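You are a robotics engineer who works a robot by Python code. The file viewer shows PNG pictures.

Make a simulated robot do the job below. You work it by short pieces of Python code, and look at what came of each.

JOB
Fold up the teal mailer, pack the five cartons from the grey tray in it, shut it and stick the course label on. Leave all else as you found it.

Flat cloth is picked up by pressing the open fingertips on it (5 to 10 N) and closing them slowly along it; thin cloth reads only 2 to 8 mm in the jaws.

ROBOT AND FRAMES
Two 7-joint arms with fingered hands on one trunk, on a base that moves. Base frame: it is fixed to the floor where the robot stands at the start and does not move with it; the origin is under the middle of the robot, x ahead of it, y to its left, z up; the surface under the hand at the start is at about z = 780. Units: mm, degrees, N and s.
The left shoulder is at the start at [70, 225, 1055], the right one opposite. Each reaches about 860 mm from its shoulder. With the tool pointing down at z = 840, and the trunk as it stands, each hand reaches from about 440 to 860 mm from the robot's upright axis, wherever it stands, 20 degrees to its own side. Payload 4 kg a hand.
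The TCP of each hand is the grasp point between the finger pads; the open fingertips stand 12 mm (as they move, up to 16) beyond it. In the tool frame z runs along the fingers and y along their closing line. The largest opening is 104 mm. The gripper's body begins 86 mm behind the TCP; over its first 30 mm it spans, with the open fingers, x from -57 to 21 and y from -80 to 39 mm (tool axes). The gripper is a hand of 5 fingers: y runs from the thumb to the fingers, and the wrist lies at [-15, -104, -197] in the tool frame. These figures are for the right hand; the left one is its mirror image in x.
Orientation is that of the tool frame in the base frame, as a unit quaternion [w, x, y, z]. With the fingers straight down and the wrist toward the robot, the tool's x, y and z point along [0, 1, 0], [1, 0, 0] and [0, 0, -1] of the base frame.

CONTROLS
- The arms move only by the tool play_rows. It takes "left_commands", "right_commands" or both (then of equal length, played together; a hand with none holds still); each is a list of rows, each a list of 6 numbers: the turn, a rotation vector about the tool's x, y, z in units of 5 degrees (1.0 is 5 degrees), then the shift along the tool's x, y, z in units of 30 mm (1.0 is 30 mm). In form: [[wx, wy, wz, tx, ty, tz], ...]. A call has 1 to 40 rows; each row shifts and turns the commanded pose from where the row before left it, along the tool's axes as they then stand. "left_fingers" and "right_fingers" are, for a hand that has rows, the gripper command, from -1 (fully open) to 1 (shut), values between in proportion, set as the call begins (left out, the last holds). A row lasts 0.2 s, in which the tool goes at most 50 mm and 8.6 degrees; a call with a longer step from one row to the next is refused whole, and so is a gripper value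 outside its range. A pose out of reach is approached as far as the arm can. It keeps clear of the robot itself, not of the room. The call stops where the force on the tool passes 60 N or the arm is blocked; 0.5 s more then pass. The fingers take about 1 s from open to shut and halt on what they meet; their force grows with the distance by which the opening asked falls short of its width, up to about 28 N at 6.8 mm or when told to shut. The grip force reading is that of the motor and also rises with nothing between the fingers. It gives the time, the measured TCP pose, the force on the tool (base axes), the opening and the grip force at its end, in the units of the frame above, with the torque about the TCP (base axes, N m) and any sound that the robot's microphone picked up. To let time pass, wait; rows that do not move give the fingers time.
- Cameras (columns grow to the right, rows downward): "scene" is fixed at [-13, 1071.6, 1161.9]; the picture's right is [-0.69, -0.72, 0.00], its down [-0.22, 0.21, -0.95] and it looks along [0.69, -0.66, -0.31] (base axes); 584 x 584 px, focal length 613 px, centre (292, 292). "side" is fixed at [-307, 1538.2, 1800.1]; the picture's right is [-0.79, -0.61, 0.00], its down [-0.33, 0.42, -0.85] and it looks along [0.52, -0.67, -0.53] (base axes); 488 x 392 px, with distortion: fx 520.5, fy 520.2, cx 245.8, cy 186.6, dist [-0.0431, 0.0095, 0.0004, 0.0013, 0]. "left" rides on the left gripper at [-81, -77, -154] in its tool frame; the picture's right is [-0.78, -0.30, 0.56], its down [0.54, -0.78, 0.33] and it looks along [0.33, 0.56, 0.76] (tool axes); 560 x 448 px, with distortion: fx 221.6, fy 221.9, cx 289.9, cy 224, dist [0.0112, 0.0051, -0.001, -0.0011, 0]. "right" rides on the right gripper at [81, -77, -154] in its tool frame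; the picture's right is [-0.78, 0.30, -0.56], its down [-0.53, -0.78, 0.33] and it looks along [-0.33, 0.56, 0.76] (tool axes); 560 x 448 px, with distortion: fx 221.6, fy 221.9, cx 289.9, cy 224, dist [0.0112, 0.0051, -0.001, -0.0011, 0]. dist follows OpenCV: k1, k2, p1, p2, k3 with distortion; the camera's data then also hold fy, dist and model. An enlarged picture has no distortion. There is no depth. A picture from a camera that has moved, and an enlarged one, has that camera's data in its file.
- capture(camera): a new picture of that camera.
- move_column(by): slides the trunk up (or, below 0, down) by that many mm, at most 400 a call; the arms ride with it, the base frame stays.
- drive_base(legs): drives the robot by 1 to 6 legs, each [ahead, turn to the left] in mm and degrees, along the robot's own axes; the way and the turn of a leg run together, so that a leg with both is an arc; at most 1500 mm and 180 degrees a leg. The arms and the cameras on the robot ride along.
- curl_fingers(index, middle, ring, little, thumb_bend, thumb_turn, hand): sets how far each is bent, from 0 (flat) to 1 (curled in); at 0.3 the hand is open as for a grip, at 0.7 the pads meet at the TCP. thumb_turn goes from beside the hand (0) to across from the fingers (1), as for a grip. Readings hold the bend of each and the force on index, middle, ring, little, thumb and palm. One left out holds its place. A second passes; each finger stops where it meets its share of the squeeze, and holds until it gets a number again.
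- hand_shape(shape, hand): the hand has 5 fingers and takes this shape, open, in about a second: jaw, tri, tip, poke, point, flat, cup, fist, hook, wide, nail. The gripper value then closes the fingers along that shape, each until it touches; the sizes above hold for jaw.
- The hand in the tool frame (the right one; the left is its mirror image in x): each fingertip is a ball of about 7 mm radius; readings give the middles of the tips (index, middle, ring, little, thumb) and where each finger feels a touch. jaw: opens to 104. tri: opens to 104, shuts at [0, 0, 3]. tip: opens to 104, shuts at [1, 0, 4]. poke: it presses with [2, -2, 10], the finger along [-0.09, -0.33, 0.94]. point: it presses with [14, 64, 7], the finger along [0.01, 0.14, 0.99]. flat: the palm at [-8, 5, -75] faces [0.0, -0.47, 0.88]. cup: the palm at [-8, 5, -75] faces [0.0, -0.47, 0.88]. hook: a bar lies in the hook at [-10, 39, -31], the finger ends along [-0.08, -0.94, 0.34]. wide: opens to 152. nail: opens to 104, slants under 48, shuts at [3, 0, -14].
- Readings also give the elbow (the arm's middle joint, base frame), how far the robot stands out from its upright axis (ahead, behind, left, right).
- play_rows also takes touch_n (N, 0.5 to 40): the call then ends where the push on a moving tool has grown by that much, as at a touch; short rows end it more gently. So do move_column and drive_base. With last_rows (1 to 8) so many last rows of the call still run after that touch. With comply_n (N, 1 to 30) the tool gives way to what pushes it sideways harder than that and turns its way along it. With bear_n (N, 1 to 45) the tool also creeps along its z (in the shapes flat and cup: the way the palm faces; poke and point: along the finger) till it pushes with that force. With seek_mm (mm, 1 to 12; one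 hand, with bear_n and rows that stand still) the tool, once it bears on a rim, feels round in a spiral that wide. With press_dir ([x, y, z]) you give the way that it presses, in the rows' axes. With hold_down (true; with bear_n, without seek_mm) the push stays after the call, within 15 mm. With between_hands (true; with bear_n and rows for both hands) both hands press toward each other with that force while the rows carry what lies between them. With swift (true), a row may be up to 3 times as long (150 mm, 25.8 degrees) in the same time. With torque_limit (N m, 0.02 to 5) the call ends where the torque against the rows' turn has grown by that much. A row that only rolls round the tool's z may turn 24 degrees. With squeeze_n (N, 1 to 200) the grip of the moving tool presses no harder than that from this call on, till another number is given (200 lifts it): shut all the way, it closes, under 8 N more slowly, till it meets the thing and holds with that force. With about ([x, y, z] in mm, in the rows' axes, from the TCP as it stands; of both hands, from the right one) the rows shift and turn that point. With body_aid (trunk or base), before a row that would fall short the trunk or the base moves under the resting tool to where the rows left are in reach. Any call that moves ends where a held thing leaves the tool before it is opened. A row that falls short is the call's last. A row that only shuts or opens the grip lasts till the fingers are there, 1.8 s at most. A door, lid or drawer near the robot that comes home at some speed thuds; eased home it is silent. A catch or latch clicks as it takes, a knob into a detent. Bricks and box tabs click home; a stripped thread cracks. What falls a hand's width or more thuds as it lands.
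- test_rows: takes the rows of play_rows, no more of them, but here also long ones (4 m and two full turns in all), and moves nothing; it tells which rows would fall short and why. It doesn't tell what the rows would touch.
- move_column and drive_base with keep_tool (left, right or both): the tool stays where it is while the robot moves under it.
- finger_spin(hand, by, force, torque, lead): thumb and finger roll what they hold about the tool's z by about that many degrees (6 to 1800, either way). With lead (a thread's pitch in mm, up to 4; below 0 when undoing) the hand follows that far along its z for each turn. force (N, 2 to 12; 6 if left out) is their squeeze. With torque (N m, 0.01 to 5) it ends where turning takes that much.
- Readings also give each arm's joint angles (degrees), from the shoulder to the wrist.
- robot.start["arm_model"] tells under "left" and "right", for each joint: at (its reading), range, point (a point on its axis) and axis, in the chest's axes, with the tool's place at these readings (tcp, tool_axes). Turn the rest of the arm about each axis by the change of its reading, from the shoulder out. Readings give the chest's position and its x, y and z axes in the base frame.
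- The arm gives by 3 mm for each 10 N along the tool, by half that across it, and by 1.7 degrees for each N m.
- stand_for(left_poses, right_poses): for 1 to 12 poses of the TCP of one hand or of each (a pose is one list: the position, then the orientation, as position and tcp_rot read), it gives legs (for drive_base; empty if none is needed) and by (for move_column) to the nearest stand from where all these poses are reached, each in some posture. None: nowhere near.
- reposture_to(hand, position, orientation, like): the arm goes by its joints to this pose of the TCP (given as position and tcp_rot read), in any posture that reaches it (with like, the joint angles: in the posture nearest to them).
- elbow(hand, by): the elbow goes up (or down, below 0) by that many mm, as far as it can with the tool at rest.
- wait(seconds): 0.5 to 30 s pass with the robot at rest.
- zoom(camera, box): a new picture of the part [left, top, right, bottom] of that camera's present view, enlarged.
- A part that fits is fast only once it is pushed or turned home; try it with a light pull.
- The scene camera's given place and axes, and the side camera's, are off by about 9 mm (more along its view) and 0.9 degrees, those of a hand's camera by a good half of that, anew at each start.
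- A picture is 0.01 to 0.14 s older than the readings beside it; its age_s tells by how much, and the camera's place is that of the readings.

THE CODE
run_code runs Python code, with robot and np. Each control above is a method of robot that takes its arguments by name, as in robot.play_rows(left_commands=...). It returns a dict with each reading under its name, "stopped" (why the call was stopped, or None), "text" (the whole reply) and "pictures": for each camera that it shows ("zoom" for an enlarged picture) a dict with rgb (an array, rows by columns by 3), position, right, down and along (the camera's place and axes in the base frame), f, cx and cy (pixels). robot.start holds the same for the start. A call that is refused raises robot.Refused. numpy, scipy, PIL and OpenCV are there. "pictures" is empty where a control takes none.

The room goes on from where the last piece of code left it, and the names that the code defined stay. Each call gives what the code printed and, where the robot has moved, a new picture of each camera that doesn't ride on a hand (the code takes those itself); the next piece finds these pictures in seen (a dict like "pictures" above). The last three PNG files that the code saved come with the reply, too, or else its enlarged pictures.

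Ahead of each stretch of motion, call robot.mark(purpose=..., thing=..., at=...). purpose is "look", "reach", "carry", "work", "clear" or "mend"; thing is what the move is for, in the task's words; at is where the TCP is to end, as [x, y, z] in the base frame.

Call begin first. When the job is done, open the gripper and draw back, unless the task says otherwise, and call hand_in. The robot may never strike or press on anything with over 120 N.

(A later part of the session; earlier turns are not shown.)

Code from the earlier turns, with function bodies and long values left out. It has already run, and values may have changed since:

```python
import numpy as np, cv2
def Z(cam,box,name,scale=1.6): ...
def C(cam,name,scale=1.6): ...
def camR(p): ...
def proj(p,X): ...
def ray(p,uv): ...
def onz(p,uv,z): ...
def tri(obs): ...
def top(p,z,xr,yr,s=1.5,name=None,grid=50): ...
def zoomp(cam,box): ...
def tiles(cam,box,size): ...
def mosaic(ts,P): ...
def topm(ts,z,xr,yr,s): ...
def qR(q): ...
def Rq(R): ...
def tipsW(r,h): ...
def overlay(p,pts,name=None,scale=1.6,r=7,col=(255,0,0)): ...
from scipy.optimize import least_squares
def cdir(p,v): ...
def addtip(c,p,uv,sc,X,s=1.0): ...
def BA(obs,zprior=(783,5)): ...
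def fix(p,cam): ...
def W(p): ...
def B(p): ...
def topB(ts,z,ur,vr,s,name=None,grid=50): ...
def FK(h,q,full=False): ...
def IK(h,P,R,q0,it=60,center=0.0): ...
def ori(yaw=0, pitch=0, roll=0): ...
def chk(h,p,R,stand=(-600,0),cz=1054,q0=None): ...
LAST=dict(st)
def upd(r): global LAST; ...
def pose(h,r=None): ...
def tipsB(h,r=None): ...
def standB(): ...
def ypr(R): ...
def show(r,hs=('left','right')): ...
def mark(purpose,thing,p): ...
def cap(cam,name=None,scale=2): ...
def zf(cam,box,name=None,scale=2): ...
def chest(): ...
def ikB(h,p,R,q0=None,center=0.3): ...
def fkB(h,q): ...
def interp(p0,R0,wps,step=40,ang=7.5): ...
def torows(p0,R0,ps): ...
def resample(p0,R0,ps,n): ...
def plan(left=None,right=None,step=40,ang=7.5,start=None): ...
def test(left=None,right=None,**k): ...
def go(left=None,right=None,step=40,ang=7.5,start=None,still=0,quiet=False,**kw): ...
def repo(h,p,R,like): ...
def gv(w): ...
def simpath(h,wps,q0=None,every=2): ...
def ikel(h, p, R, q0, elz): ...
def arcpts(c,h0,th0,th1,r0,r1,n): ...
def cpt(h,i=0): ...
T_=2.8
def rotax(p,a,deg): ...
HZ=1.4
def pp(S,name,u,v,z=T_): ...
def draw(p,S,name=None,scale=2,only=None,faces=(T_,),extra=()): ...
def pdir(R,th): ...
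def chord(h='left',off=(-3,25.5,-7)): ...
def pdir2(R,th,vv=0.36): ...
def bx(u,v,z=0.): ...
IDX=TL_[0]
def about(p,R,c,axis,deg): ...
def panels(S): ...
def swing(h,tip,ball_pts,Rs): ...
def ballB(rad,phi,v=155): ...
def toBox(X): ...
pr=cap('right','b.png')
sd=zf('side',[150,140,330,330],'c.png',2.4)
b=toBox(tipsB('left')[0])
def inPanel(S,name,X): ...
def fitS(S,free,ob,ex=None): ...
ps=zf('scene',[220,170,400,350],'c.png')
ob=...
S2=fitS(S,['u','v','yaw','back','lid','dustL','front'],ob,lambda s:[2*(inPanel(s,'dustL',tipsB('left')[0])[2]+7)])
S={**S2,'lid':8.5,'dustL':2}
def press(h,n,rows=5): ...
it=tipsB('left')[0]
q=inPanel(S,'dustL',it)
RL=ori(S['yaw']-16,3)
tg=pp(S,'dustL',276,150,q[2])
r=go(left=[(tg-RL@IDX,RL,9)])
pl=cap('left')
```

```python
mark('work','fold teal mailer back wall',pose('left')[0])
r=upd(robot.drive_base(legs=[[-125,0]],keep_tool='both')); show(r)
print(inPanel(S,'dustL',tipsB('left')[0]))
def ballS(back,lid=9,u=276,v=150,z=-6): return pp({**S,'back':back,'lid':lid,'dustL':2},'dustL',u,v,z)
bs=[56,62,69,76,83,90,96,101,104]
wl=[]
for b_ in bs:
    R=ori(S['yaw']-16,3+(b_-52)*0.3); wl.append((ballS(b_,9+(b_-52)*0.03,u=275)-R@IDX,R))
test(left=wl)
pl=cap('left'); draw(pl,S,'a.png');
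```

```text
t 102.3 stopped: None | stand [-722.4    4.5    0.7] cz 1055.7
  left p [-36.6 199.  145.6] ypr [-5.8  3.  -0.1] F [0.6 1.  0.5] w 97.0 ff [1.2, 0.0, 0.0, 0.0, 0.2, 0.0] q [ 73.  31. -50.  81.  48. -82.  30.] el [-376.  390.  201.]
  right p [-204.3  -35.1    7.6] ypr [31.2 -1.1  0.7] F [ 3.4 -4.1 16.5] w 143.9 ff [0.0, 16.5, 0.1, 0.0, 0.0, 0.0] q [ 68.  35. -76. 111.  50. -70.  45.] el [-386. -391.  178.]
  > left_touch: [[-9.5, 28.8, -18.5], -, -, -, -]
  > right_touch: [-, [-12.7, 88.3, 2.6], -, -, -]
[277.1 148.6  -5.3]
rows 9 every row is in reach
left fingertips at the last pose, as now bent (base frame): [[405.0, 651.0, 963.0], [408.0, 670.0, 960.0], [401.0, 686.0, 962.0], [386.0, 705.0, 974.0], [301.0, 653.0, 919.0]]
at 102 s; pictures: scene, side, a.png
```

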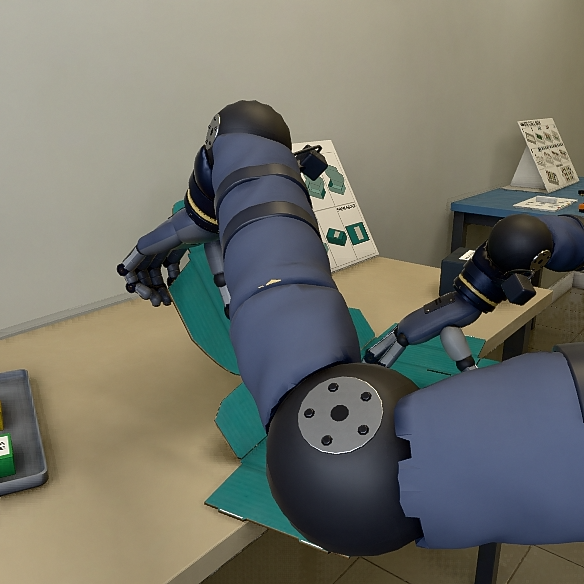

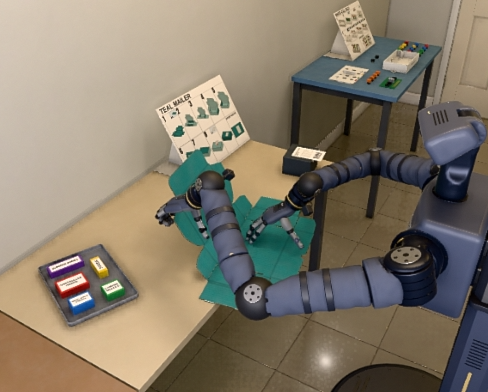

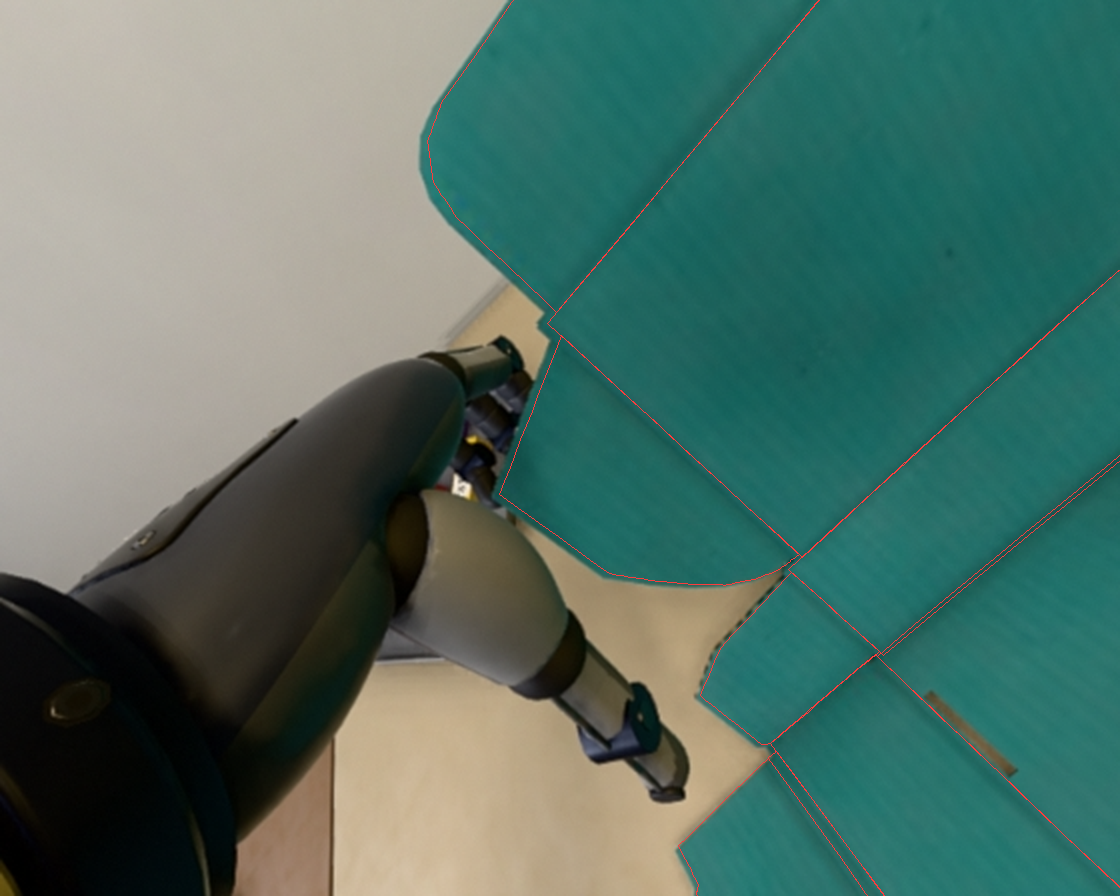

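```python
mark('work','fold teal mailer back wall',wl[-1][0])
r=go(left=wl,still=4); show(r,['right'])
S.update(back=104,lid=10.5)
pl=cap('left'); pr=cap('right'); sd=zf('side',[150,120,330,330]); draw(pl,S,'a.png');draw(pr,S,'b.png');draw(sd,S,'c.png',2.4);
```

```text
t 105.7 stopped: None | stand [-722.4    4.5    0.7] cz 1055.7
  left p [-199.4  165.3  157.5] ypr [-5.4 18.4 -0.3] F [1.  1.3 0.7] w 97.3 ff [1.2, 0.0, 0.0, 0.0, 0.0, 0.0] q [ 60.  46. -48. 131.  36. -91.  57.] el [-443.  459.  167.]
  > left_mean force: [0.94, 0.67, 0.61]
  > left_touch: [[-11.5, 28.7, -17.6], -, -, -, -]
  > right_mean force: [-0.16, 0.09, 3.09]
  > right_touch: [-, [-8.8, 82.7, 3.8], -, -, -]
  > left joints allow a turn about the tool's z of: [230.0, -30.0]
t 105.7 stopped: None | stand [-722.4    4.5    0.7] cz 1055.7
  right p [-203.4  -34.     9.1] ypr [31.2 -0.5  0.8] F [ 0.2 -0.3  3.7] w 143.2 ff [0.1, 3.1, 0.0, 0.1, 0.0, 0.0] q [ 68.  36. -76. 111.  49. -70.  45.] el [-388. -390.  178.]
  > left_mean force: [0.94, 0.67, 0.61]
  > left_touch: [[-11.5, 28.7, -17.6], -, -, -, -]
  > right_mean force: [-0.16, 0.09, 3.09]
  > right_touch: [-, [-8.8, 82.7, 3.8], -, -, -]
  > left joints allow a turn about the tool's z of: [230.0, -30.0]
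at 106 s; pictures: scene, side, a.png, b.png, c.png
```

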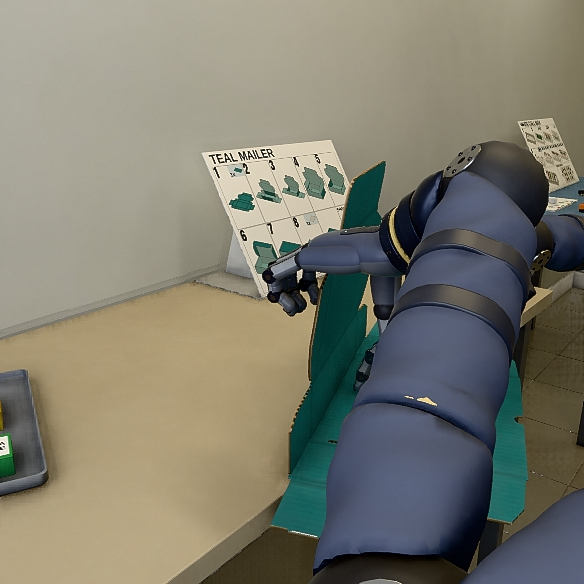

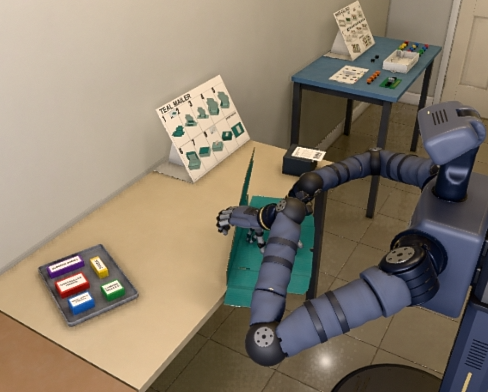

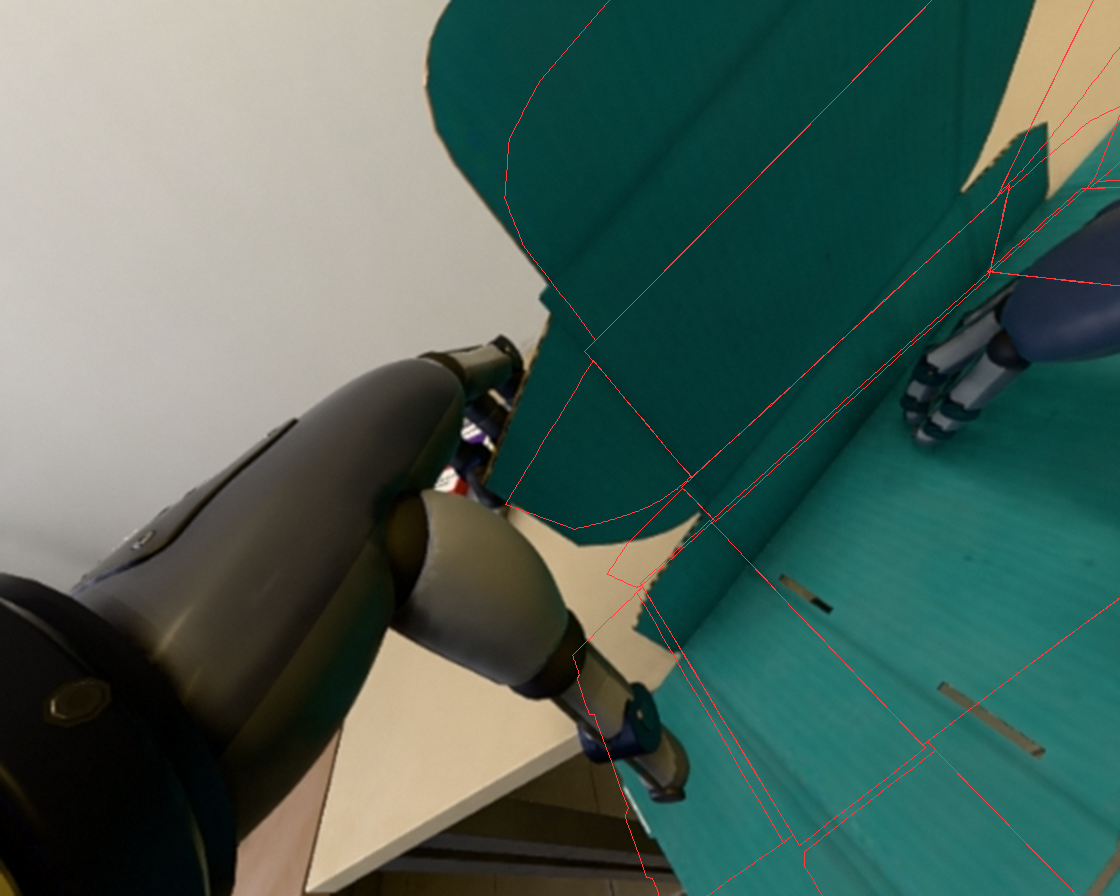

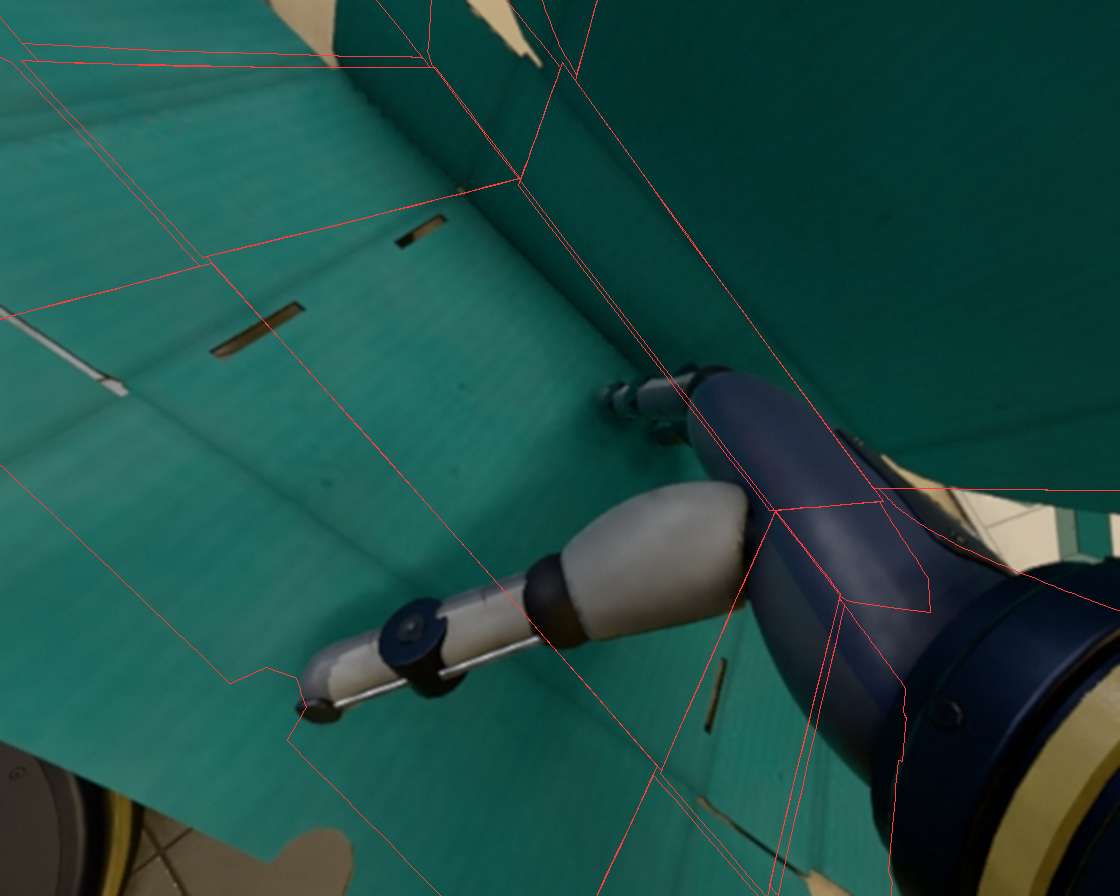

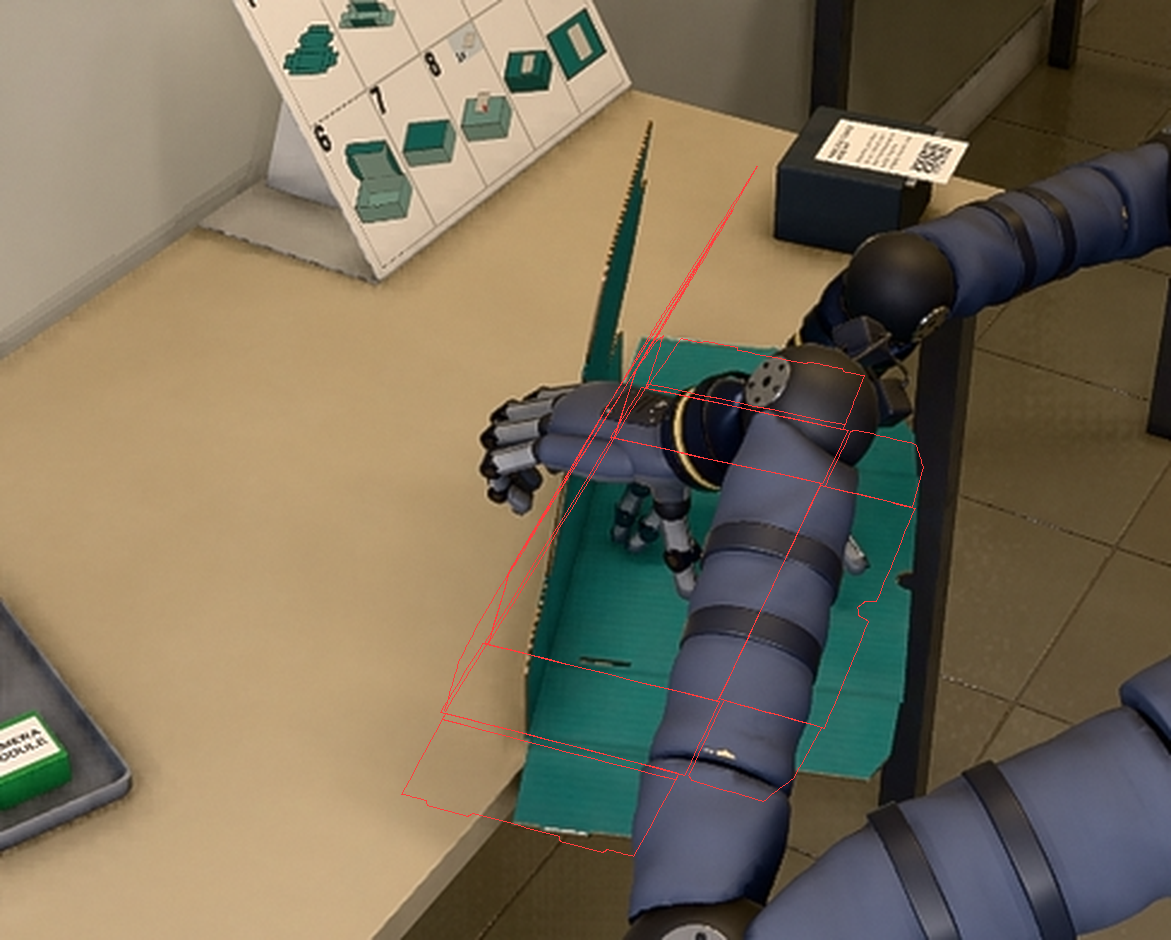

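```python
mark('mend','hold teal mailer base down',pose('right')[0])
r=press('right',22,6); print(tipsB('right')[:3])
pl=cap('left','a.png'); pr=cap('right','b.png'); sd=zf('side',[200,130,350,320],'c.png',2.4)
```

```text
t 107.4 stopped: None | stand [-722.4    4.5    0.7] cz 1055.7
  right p [-201.8  -32.4    2. ] ypr [31.2  2.3  0.5] F [-6.6 -4.2 18. ] w 144.4 ff [1.0, 17.4, 0.0, 0.0, 0.1, 0.0] q [ 66.  36. -76. 112.  45. -67.  46.] el [-399. -398.  170.]
  > left_mean force: [1.17, 0.37, -0.22]
  > left_touch: [[-11.5, 29.1, -17.3], -, -, -, -]
  > right_mean force: [-4.79, -3.85, 14.44]
  > right_touch: [[7.9, 72.1, 2.3], [-9.5, 86.9, 3.4], -, -, -]
  > right joints allow a turn about the tool's z of: [130.0, -200.0]
[[-143.4   12.8    8.7]
 [-127.2    3.8    8.3]
 [-122.8  -19.    10.1]]
at 107 s; pictures: scene, side, a.png, b.png, c.png
```

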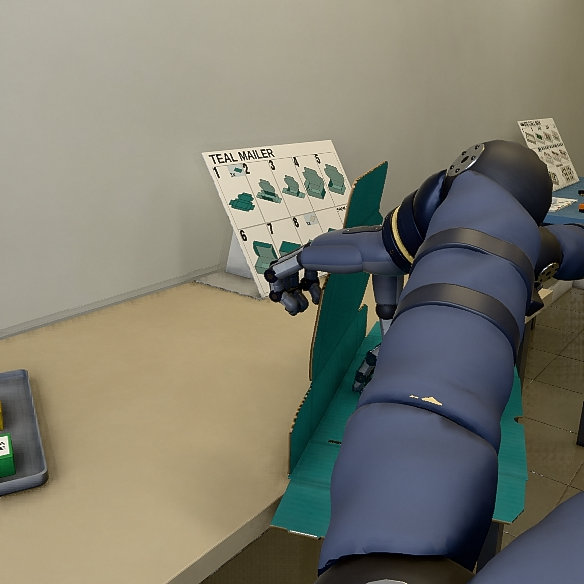

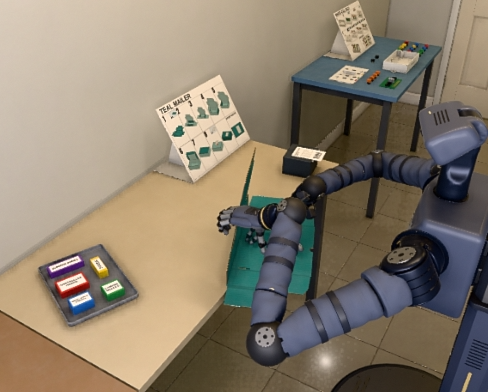

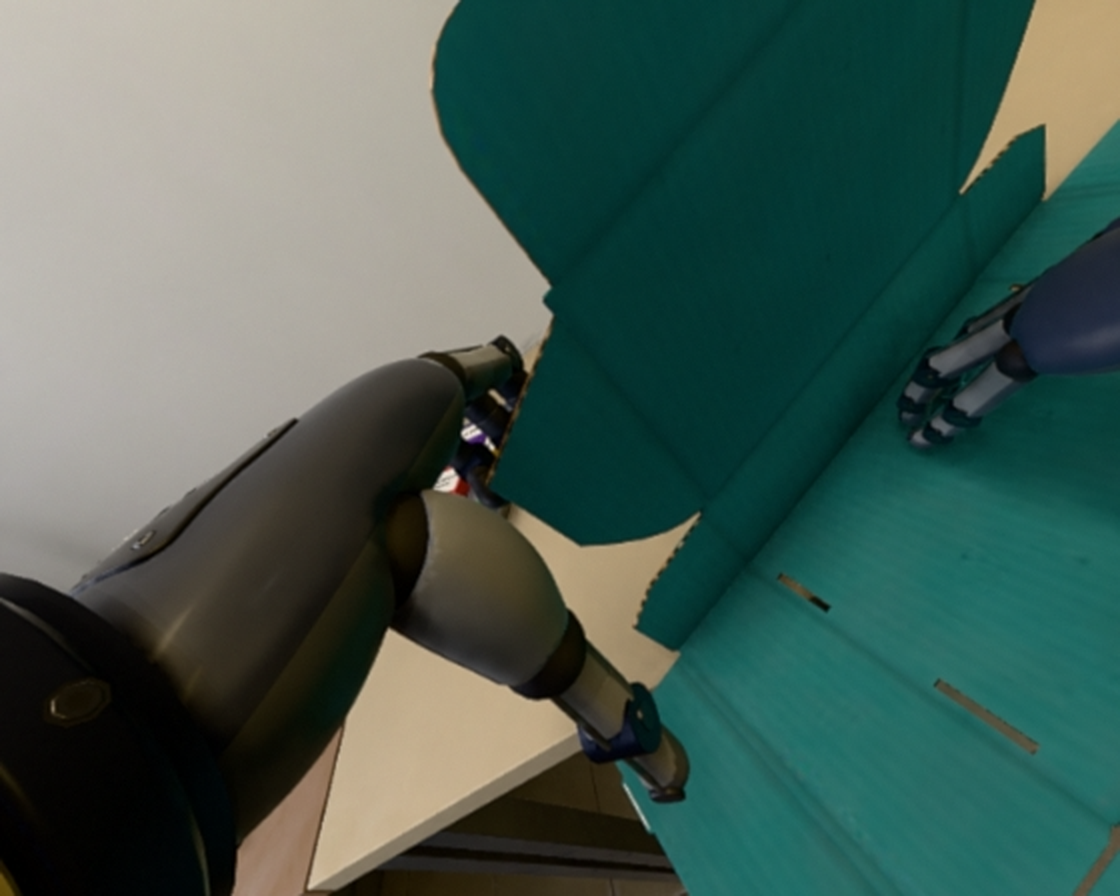

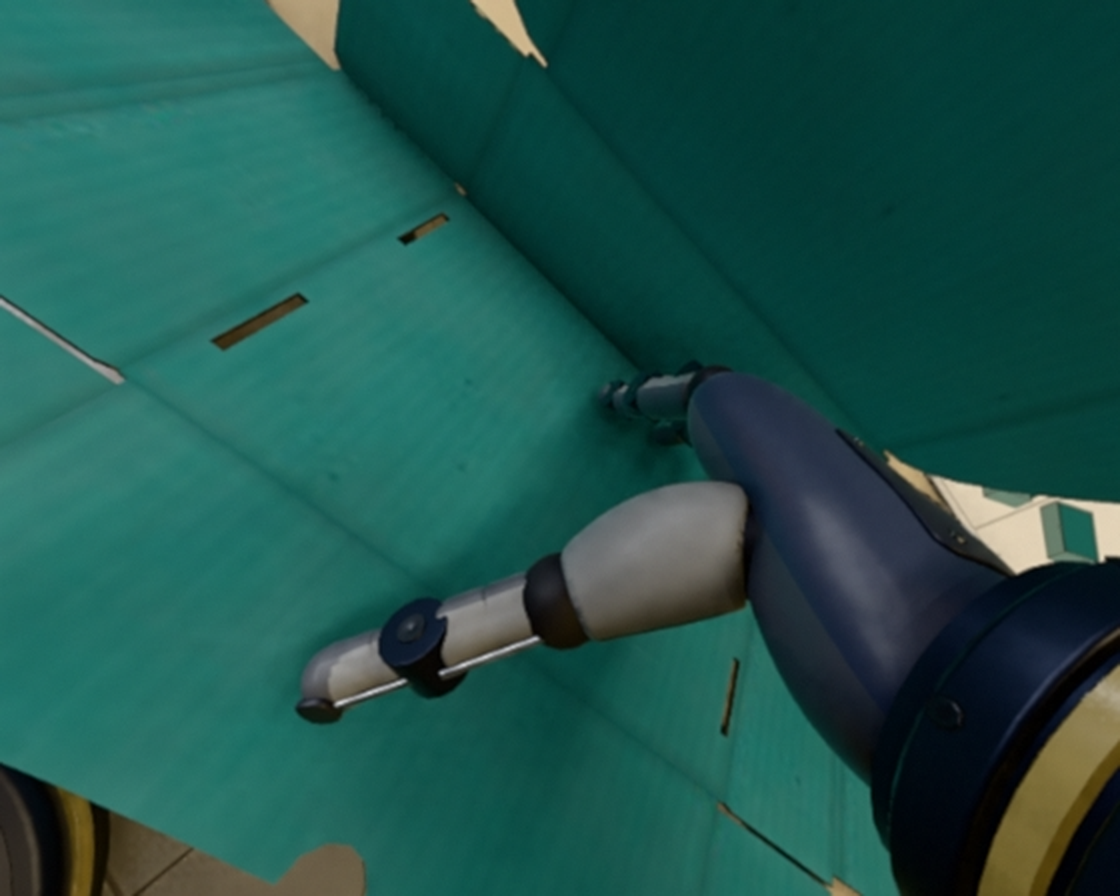

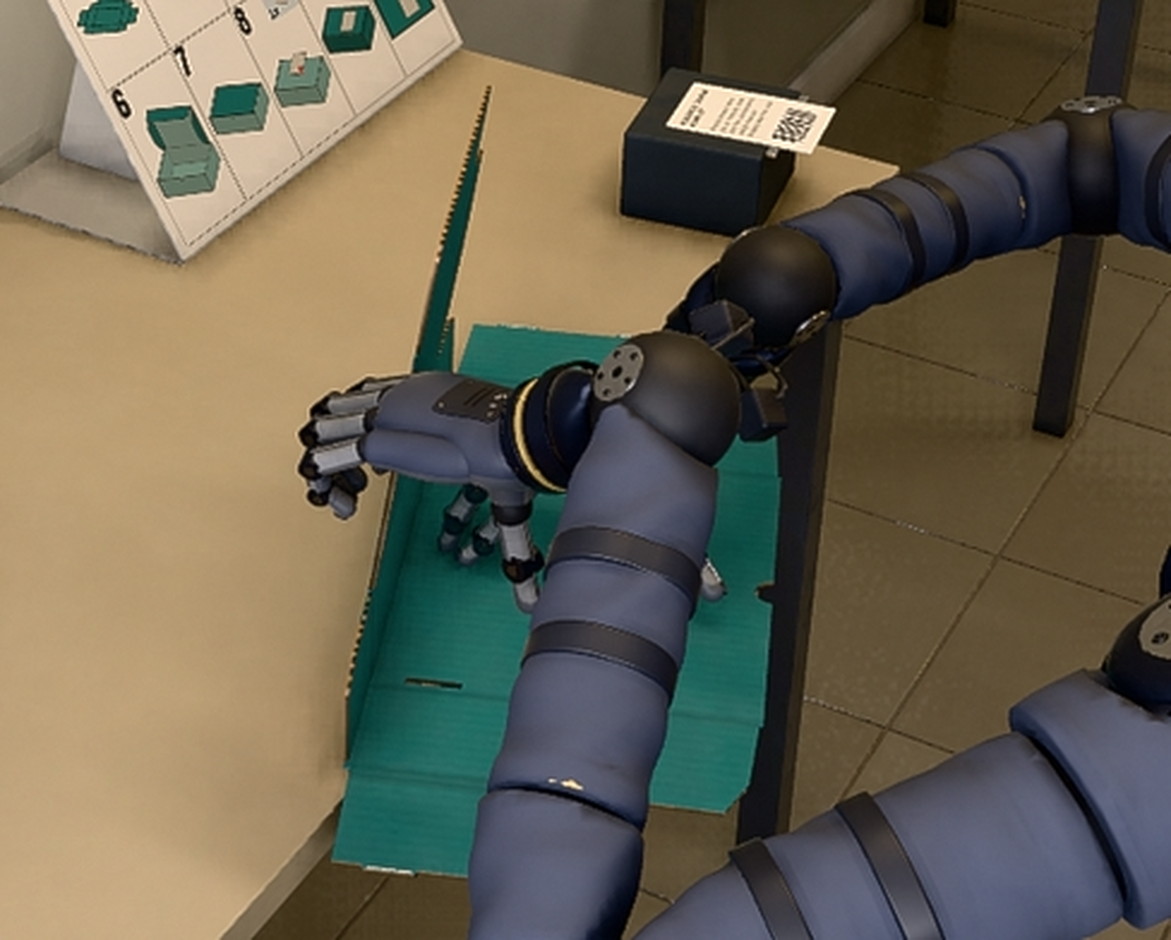

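```python
ob=[(pl,2,(544,299),'lid',311.5,114.5),(pl,2,(636,627),'beL',134.2,200),(pl,2,(1044,124),'beR',134.2,-200),(pl,2,(831,606),'base',26.5,117),(pl,2,(784,573),'base',60,117),(pl,2,(1039,747),'base',-60,117),(pl,2,(581,545),'dustL',222,176.5),
 (pr,2,(276,882),'front',-152.5,11),(pr,2,(224,349),'base',-60,117),(pr,2,(449,218),'base',60,117),(pr,2,(529,55),'back',152.2,123),(pr,2,(721,733),'base',-60,-117),(sd,2.4,(474,325),'inR',75.5,-273),(sd,2.4,(333,861),'inL',75.5,273),(sd,2.4,(724,811),'feL',-134.5,200)]
S=fitS({**S,'u':-190,'yaw':23,'back':95},['u','v','yaw','back','lid','dustL'],ob,lambda s:[(inPanel(s,'dustL',tipsB('left')[0])[2]+6)])
print(inPanel(S,'dustL',tipsB('left')[0]),[toBox(t) for t in tipsB('right')])
draw(pl,S,'a.png');draw(pr,S,'b.png');draw(sd,S,'c.png',2.4);
```

```text
{'u': -182.87, 'v': -8.04, 'yaw': 21.51, 'back': 89.49, 'lid': 8.83, 'dustL': 4.45} res [2.6 1.7 1.7 1.6 0.9 1.2 1.9 0.3 1.  1.8 1.6 1.4 1.3 0.5 1.5] [2.5]
[265.3 149.3  -3.5] [array([44.3,  5. ,  8.7]), array([56.1, -9.4,  8.3]), array([ 51.8, -32.2,  10.1]), array([ 42.7, -51.5,  28.2]), array([-112.2,   32.1,   24.5])]
at 107 s; pictures: a.png, b.png, c.png
```

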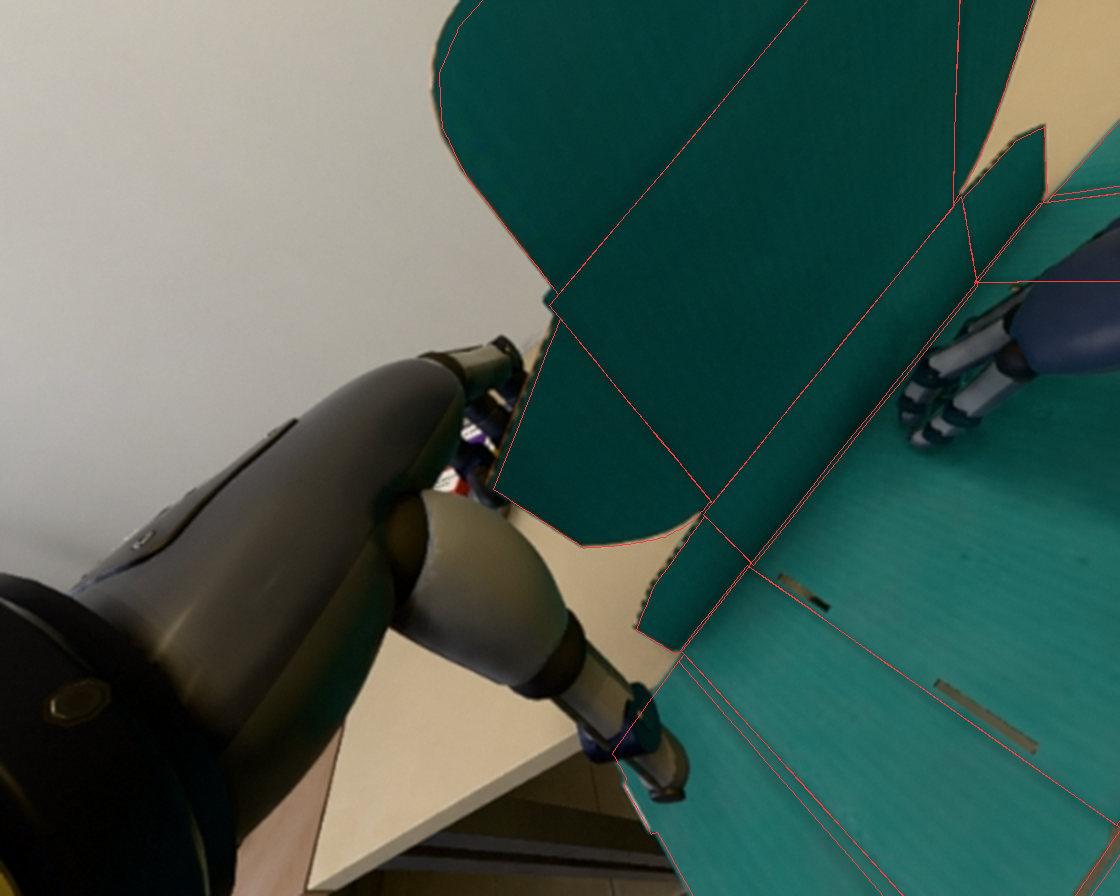

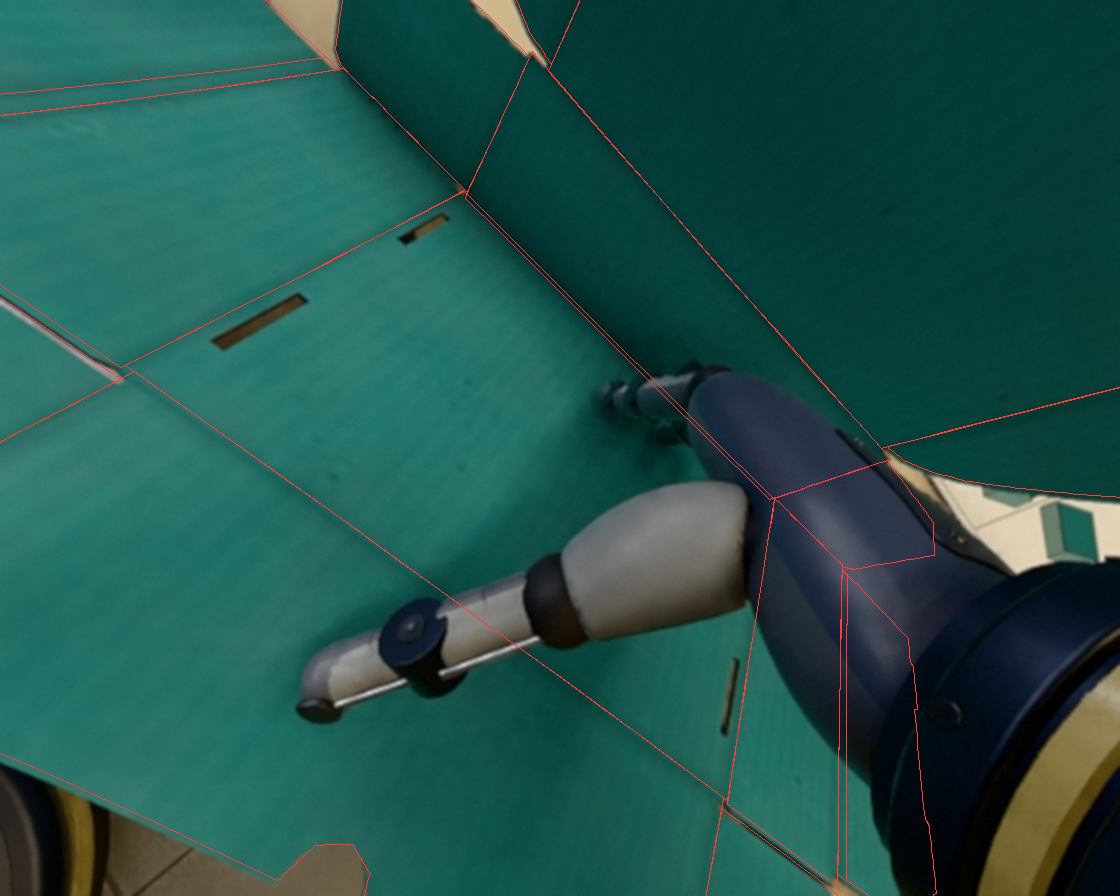

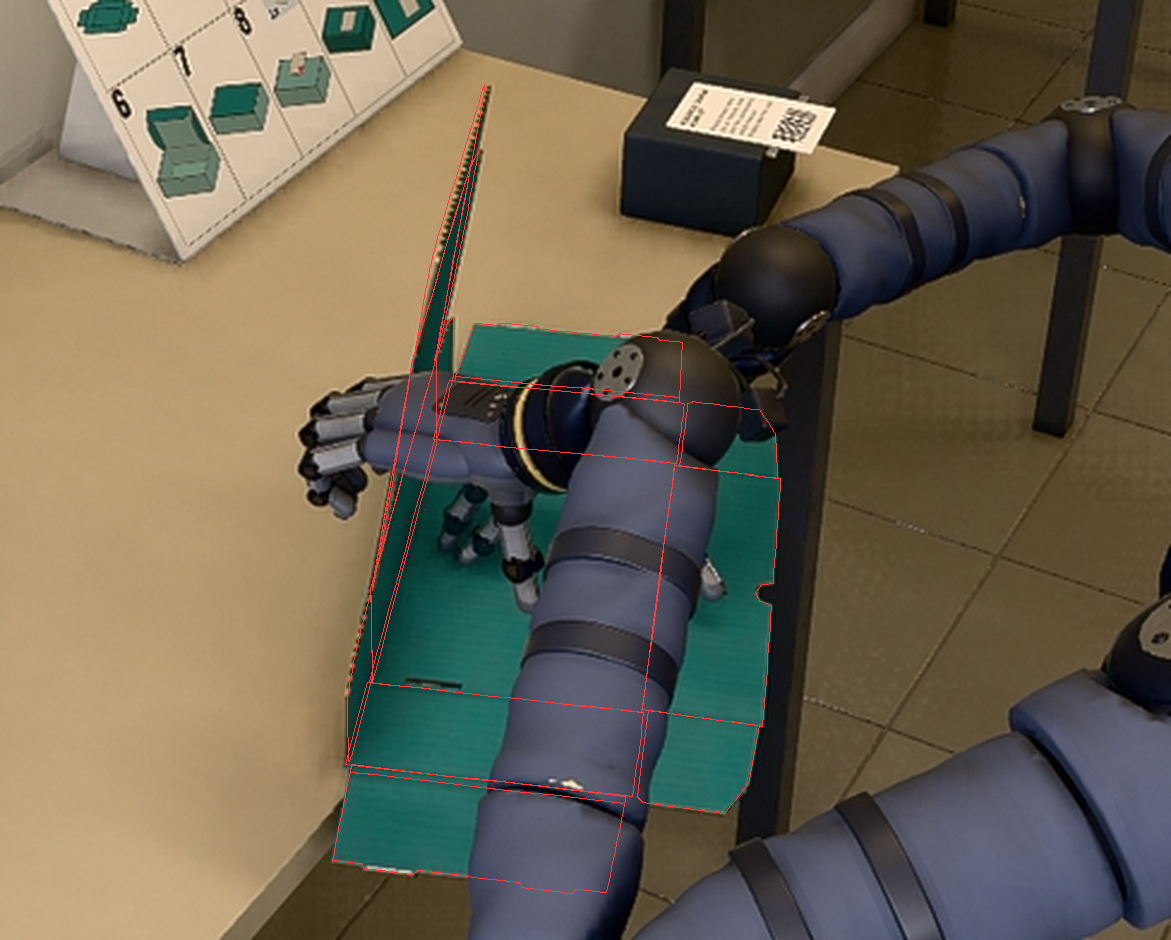

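```python
q0=inPanel(S,'dustL',tipsB('left')[0]); pl_,Rl_=pose('left'); IDX=np.array(LAST['left_fingertips'][0])
def ballS(back,lid,u,v=149,z=q0[2],dust=S['dustL']): return pp({**S,'back':back,'lid':lid,'dustL':dust},'dustL',u,v,z)
wl=[]
for b_,u_,yw,pt in ((93,268,-6,18),(97,271,-7,17),(101,273,-8,16),(104.5,274,-9,15)):
    R=ori(yw,pt); wl.append((ballS(b_,9,u_)-R@IDX,R))
test(left=wl)
mark('work','fold teal mailer back wall',wl[-1][0])
r=go(left=wl,still=3); show(r,['right'])
S.update(back=104.5)
pl=cap('left'); sd=zf('side',[200,130,350,320]); draw(pl,S,'a.png');draw(sd,S,'c.png',2.4);
```

```text
rows 4 every row is in reach
left fingertips at the last pose, as now bent (base frame): [[360.0, 626.0, 962.0], [365.0, 645.0, 957.0], [359.0, 662.0, 960.0], [345.0, 681.0, 973.0], [255.0, 635.0, 924.0]]
t 109.9 stopped: None | stand [-722.4    4.5    0.7] cz 1055.7
  left p [-246.7  149.2  158.2] ypr [-8.9 15.1  0.1] F [1.5 0.6 0.5] w 96.8 ff [0.8, 0.0, 0.0, 0.1, 0.1, 0.0] q [ 61.  45. -47. 137.  41. -98.  58.] el [-437.  455.  170.]
  > left_mean force: [0.54, 0.19, 0.16]
  > left_touch: [[-12.5, 28.7, -11.1], -, -, -, -]
  > right_mean force: [-5.36, -4.48, 20.85]
  > right_touch: [[8.5, 70.9, 1.7], [-10.4, 86.5, 2.0], -, -, -]
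  > left joints allow a turn about the tool's z of: [240.0, -90.0]
t 109.9 stopped: None | stand [-722.4    4.5    0.7] cz 1055.7
  right p [-204.   -32.4    1.8] ypr [31.3  2.9  0.5] F [-4.9 -3.2 20. ] w 142.9 ff [4.1, 16.5, 0.2, 0.1, 0.0, 0.1] q [ 66.  36. -76. 112.  44. -66.  46.] el [-397. -398.  164.]
  > left_mean force: [0.54, 0.19, 0.16]
  > left_touch: [[-12.5, 28.7, -11.1], -, -, -, -]
  > right_mean force: [-5.36, -4.48, 20.85]
  > right_touch: [[8.5, 70.9, 1.7], [-10.4, 86.5, 2.0], -, -, -]
  > left joints allow a turn about the tool's z of: [240.0, -90.0]
at 110 s; pictures: scene, side, a.png, c.png
```

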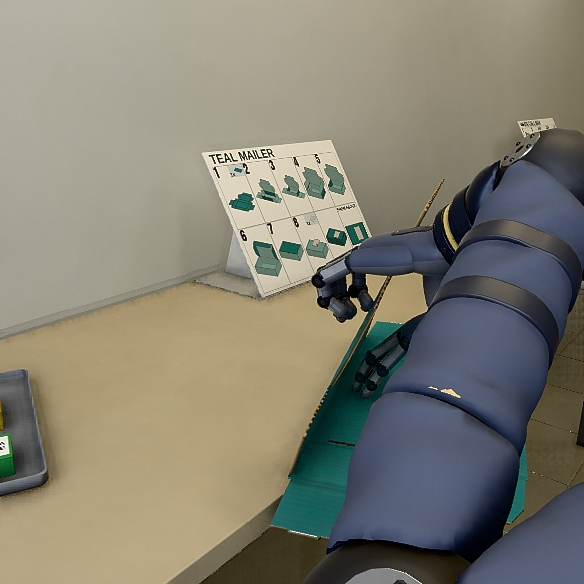

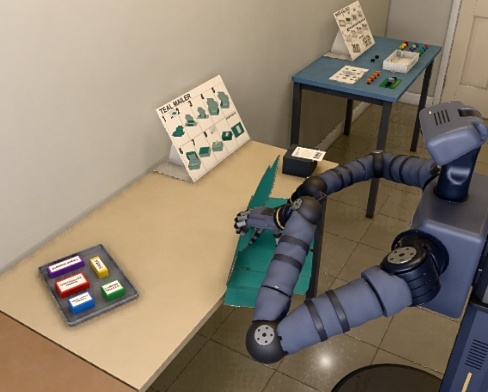

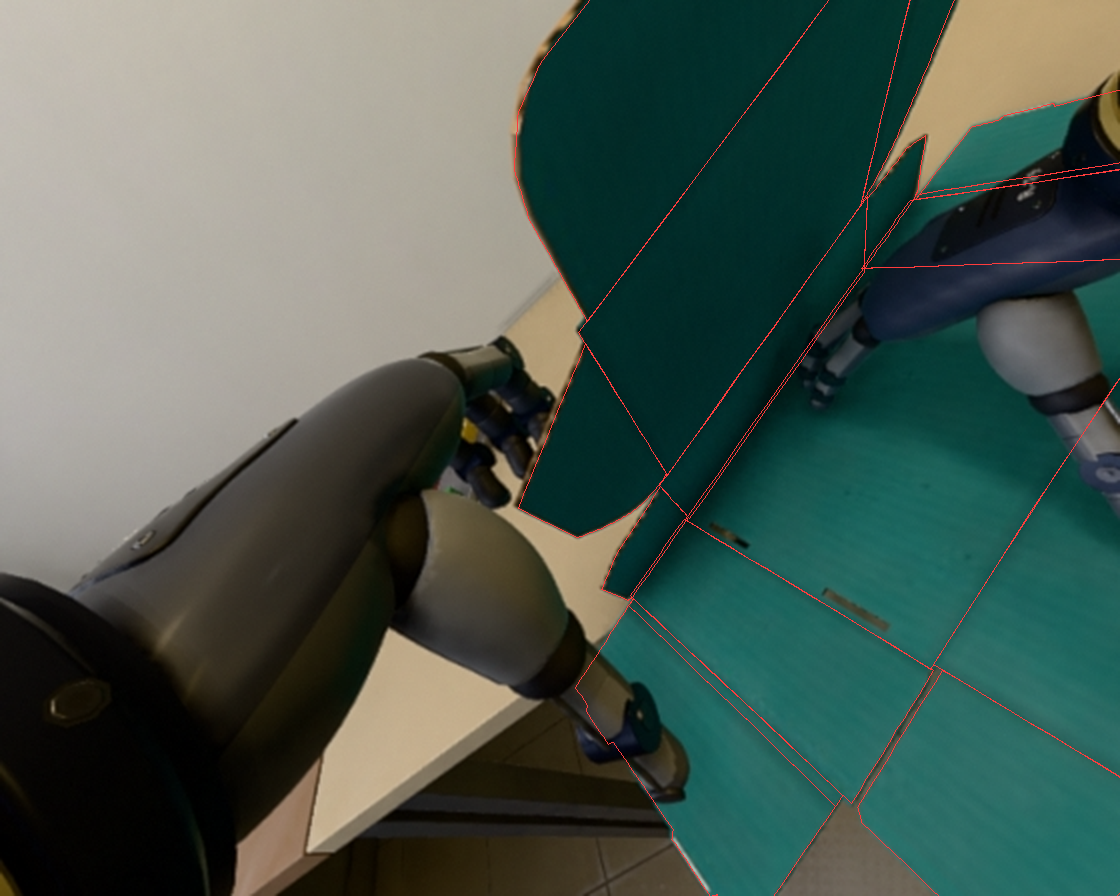

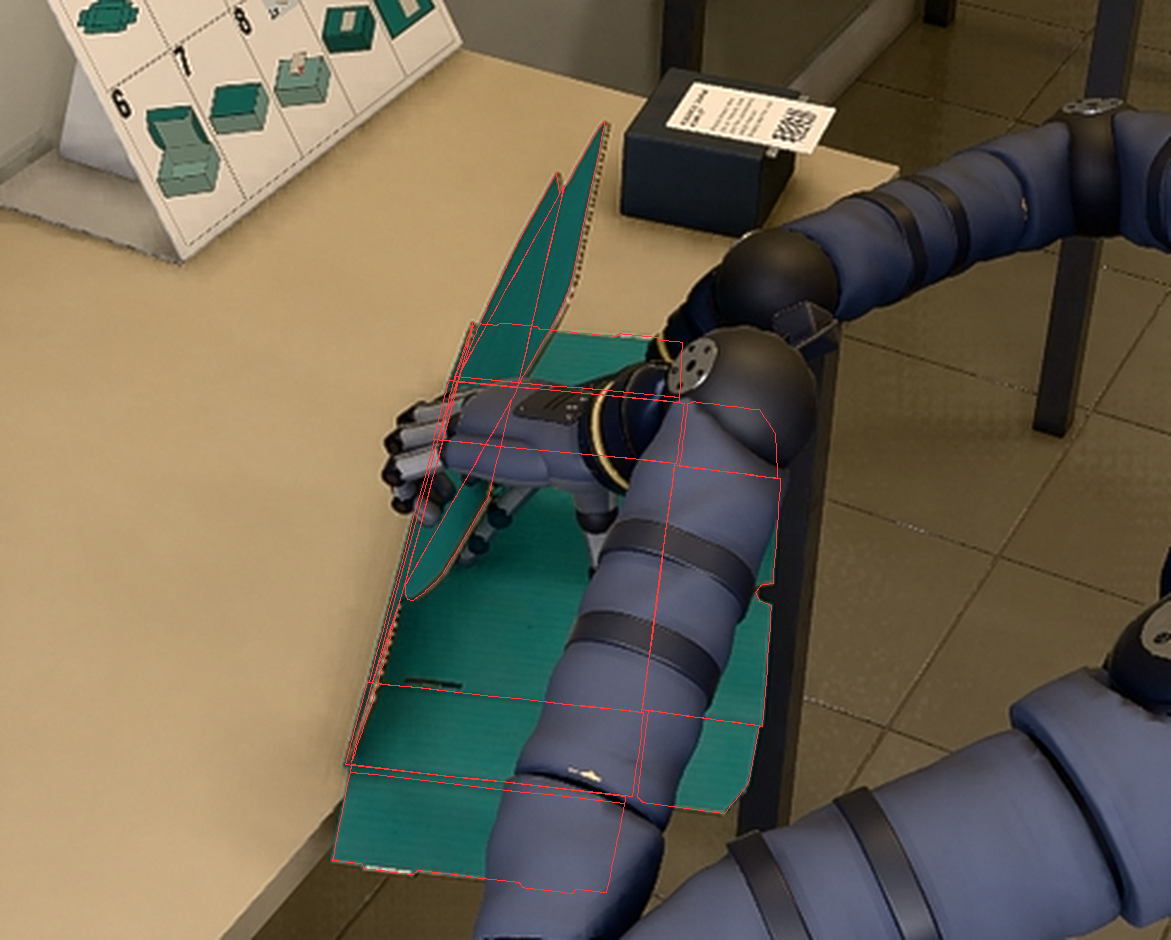

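```python
wl=[]
for b_,l_,yw,pt in ((100,7,-8,15),(94,5,-6,15),(88,3,-4,14),(82,0,-2,13),(78,0,0,12)):
    R=ori(yw,pt); wl.append((ballS(b_,l_,275,z=-6,dust=0)-R@IDX,R))
mark('work','fold teal mailer back wall',wl[-1][0])
r=go(left=wl,still=3); show(r,['right'])
S.update(back=85,lid=0,dustL=0)
pl=cap('left'); sd=zf('side',[180,130,330,320]); ps=zf('scene',[200,130,560,540]); draw(pl,S,'a.png');draw(ps,S,'b.png');draw(sd,S,'c.png',2.4);
```

```text
t 112.0 stopped: None | stand [-722.4    4.5    0.7] cz 1055.5
  left p [-147.1  185.2  165. ] ypr [ 0.1 12.2  0. ] F [ 0.3 -0.7  0. ] w 96.7 ff [0.5, 0.0, 0.1, 0.0, 0.0, 0.1] q [ 66.  41. -48. 116.  40. -94.  52.] el [-418.  441.  181.]
  > left_mean force: [0.55, 0.21, 0.14]
  > left_touch: [[-10.7, 27.5, -19.9], -, -, -, -]
  > right_mean force: [-4.46, -4.45, 21.06]
  > right_touch: [[6.8, 72.5, 0.8], [-10.5, 87.9, 1.9], -, -, -]
  > left joints allow a turn about the tool's z of: [210.0, -120.0]
t 112.0 stopped: None | stand [-722.4    4.5    0.7] cz 1055.5
  right p [-204.2  -32.6    1.3] ypr [31.1  2.9  0.5] F [-5.6 -4.  20.8] w 144.2 ff [3.2, 17.4, 0.1, 0.0, 0.1, 0.0] q [ 66.  36. -76. 113.  44. -67.  47.] el [-397. -398.  164.]
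  > left_mean force: [0.55, 0.21, 0.14]
  > left_touch: [[-10.7, 27.5, -19.9], -, -, -, -]
  > right_mean force: [-4.46, -4.45, 21.06]
  > right_touch: [[6.8, 72.5, 0.8], [-10.5, 87.9, 1.9], -, -, -]
  > left joints allow a turn about the tool's z of: [210.0, -120.0]
at 112 s; pictures: scene, side, a.png, b.png, c.png
```

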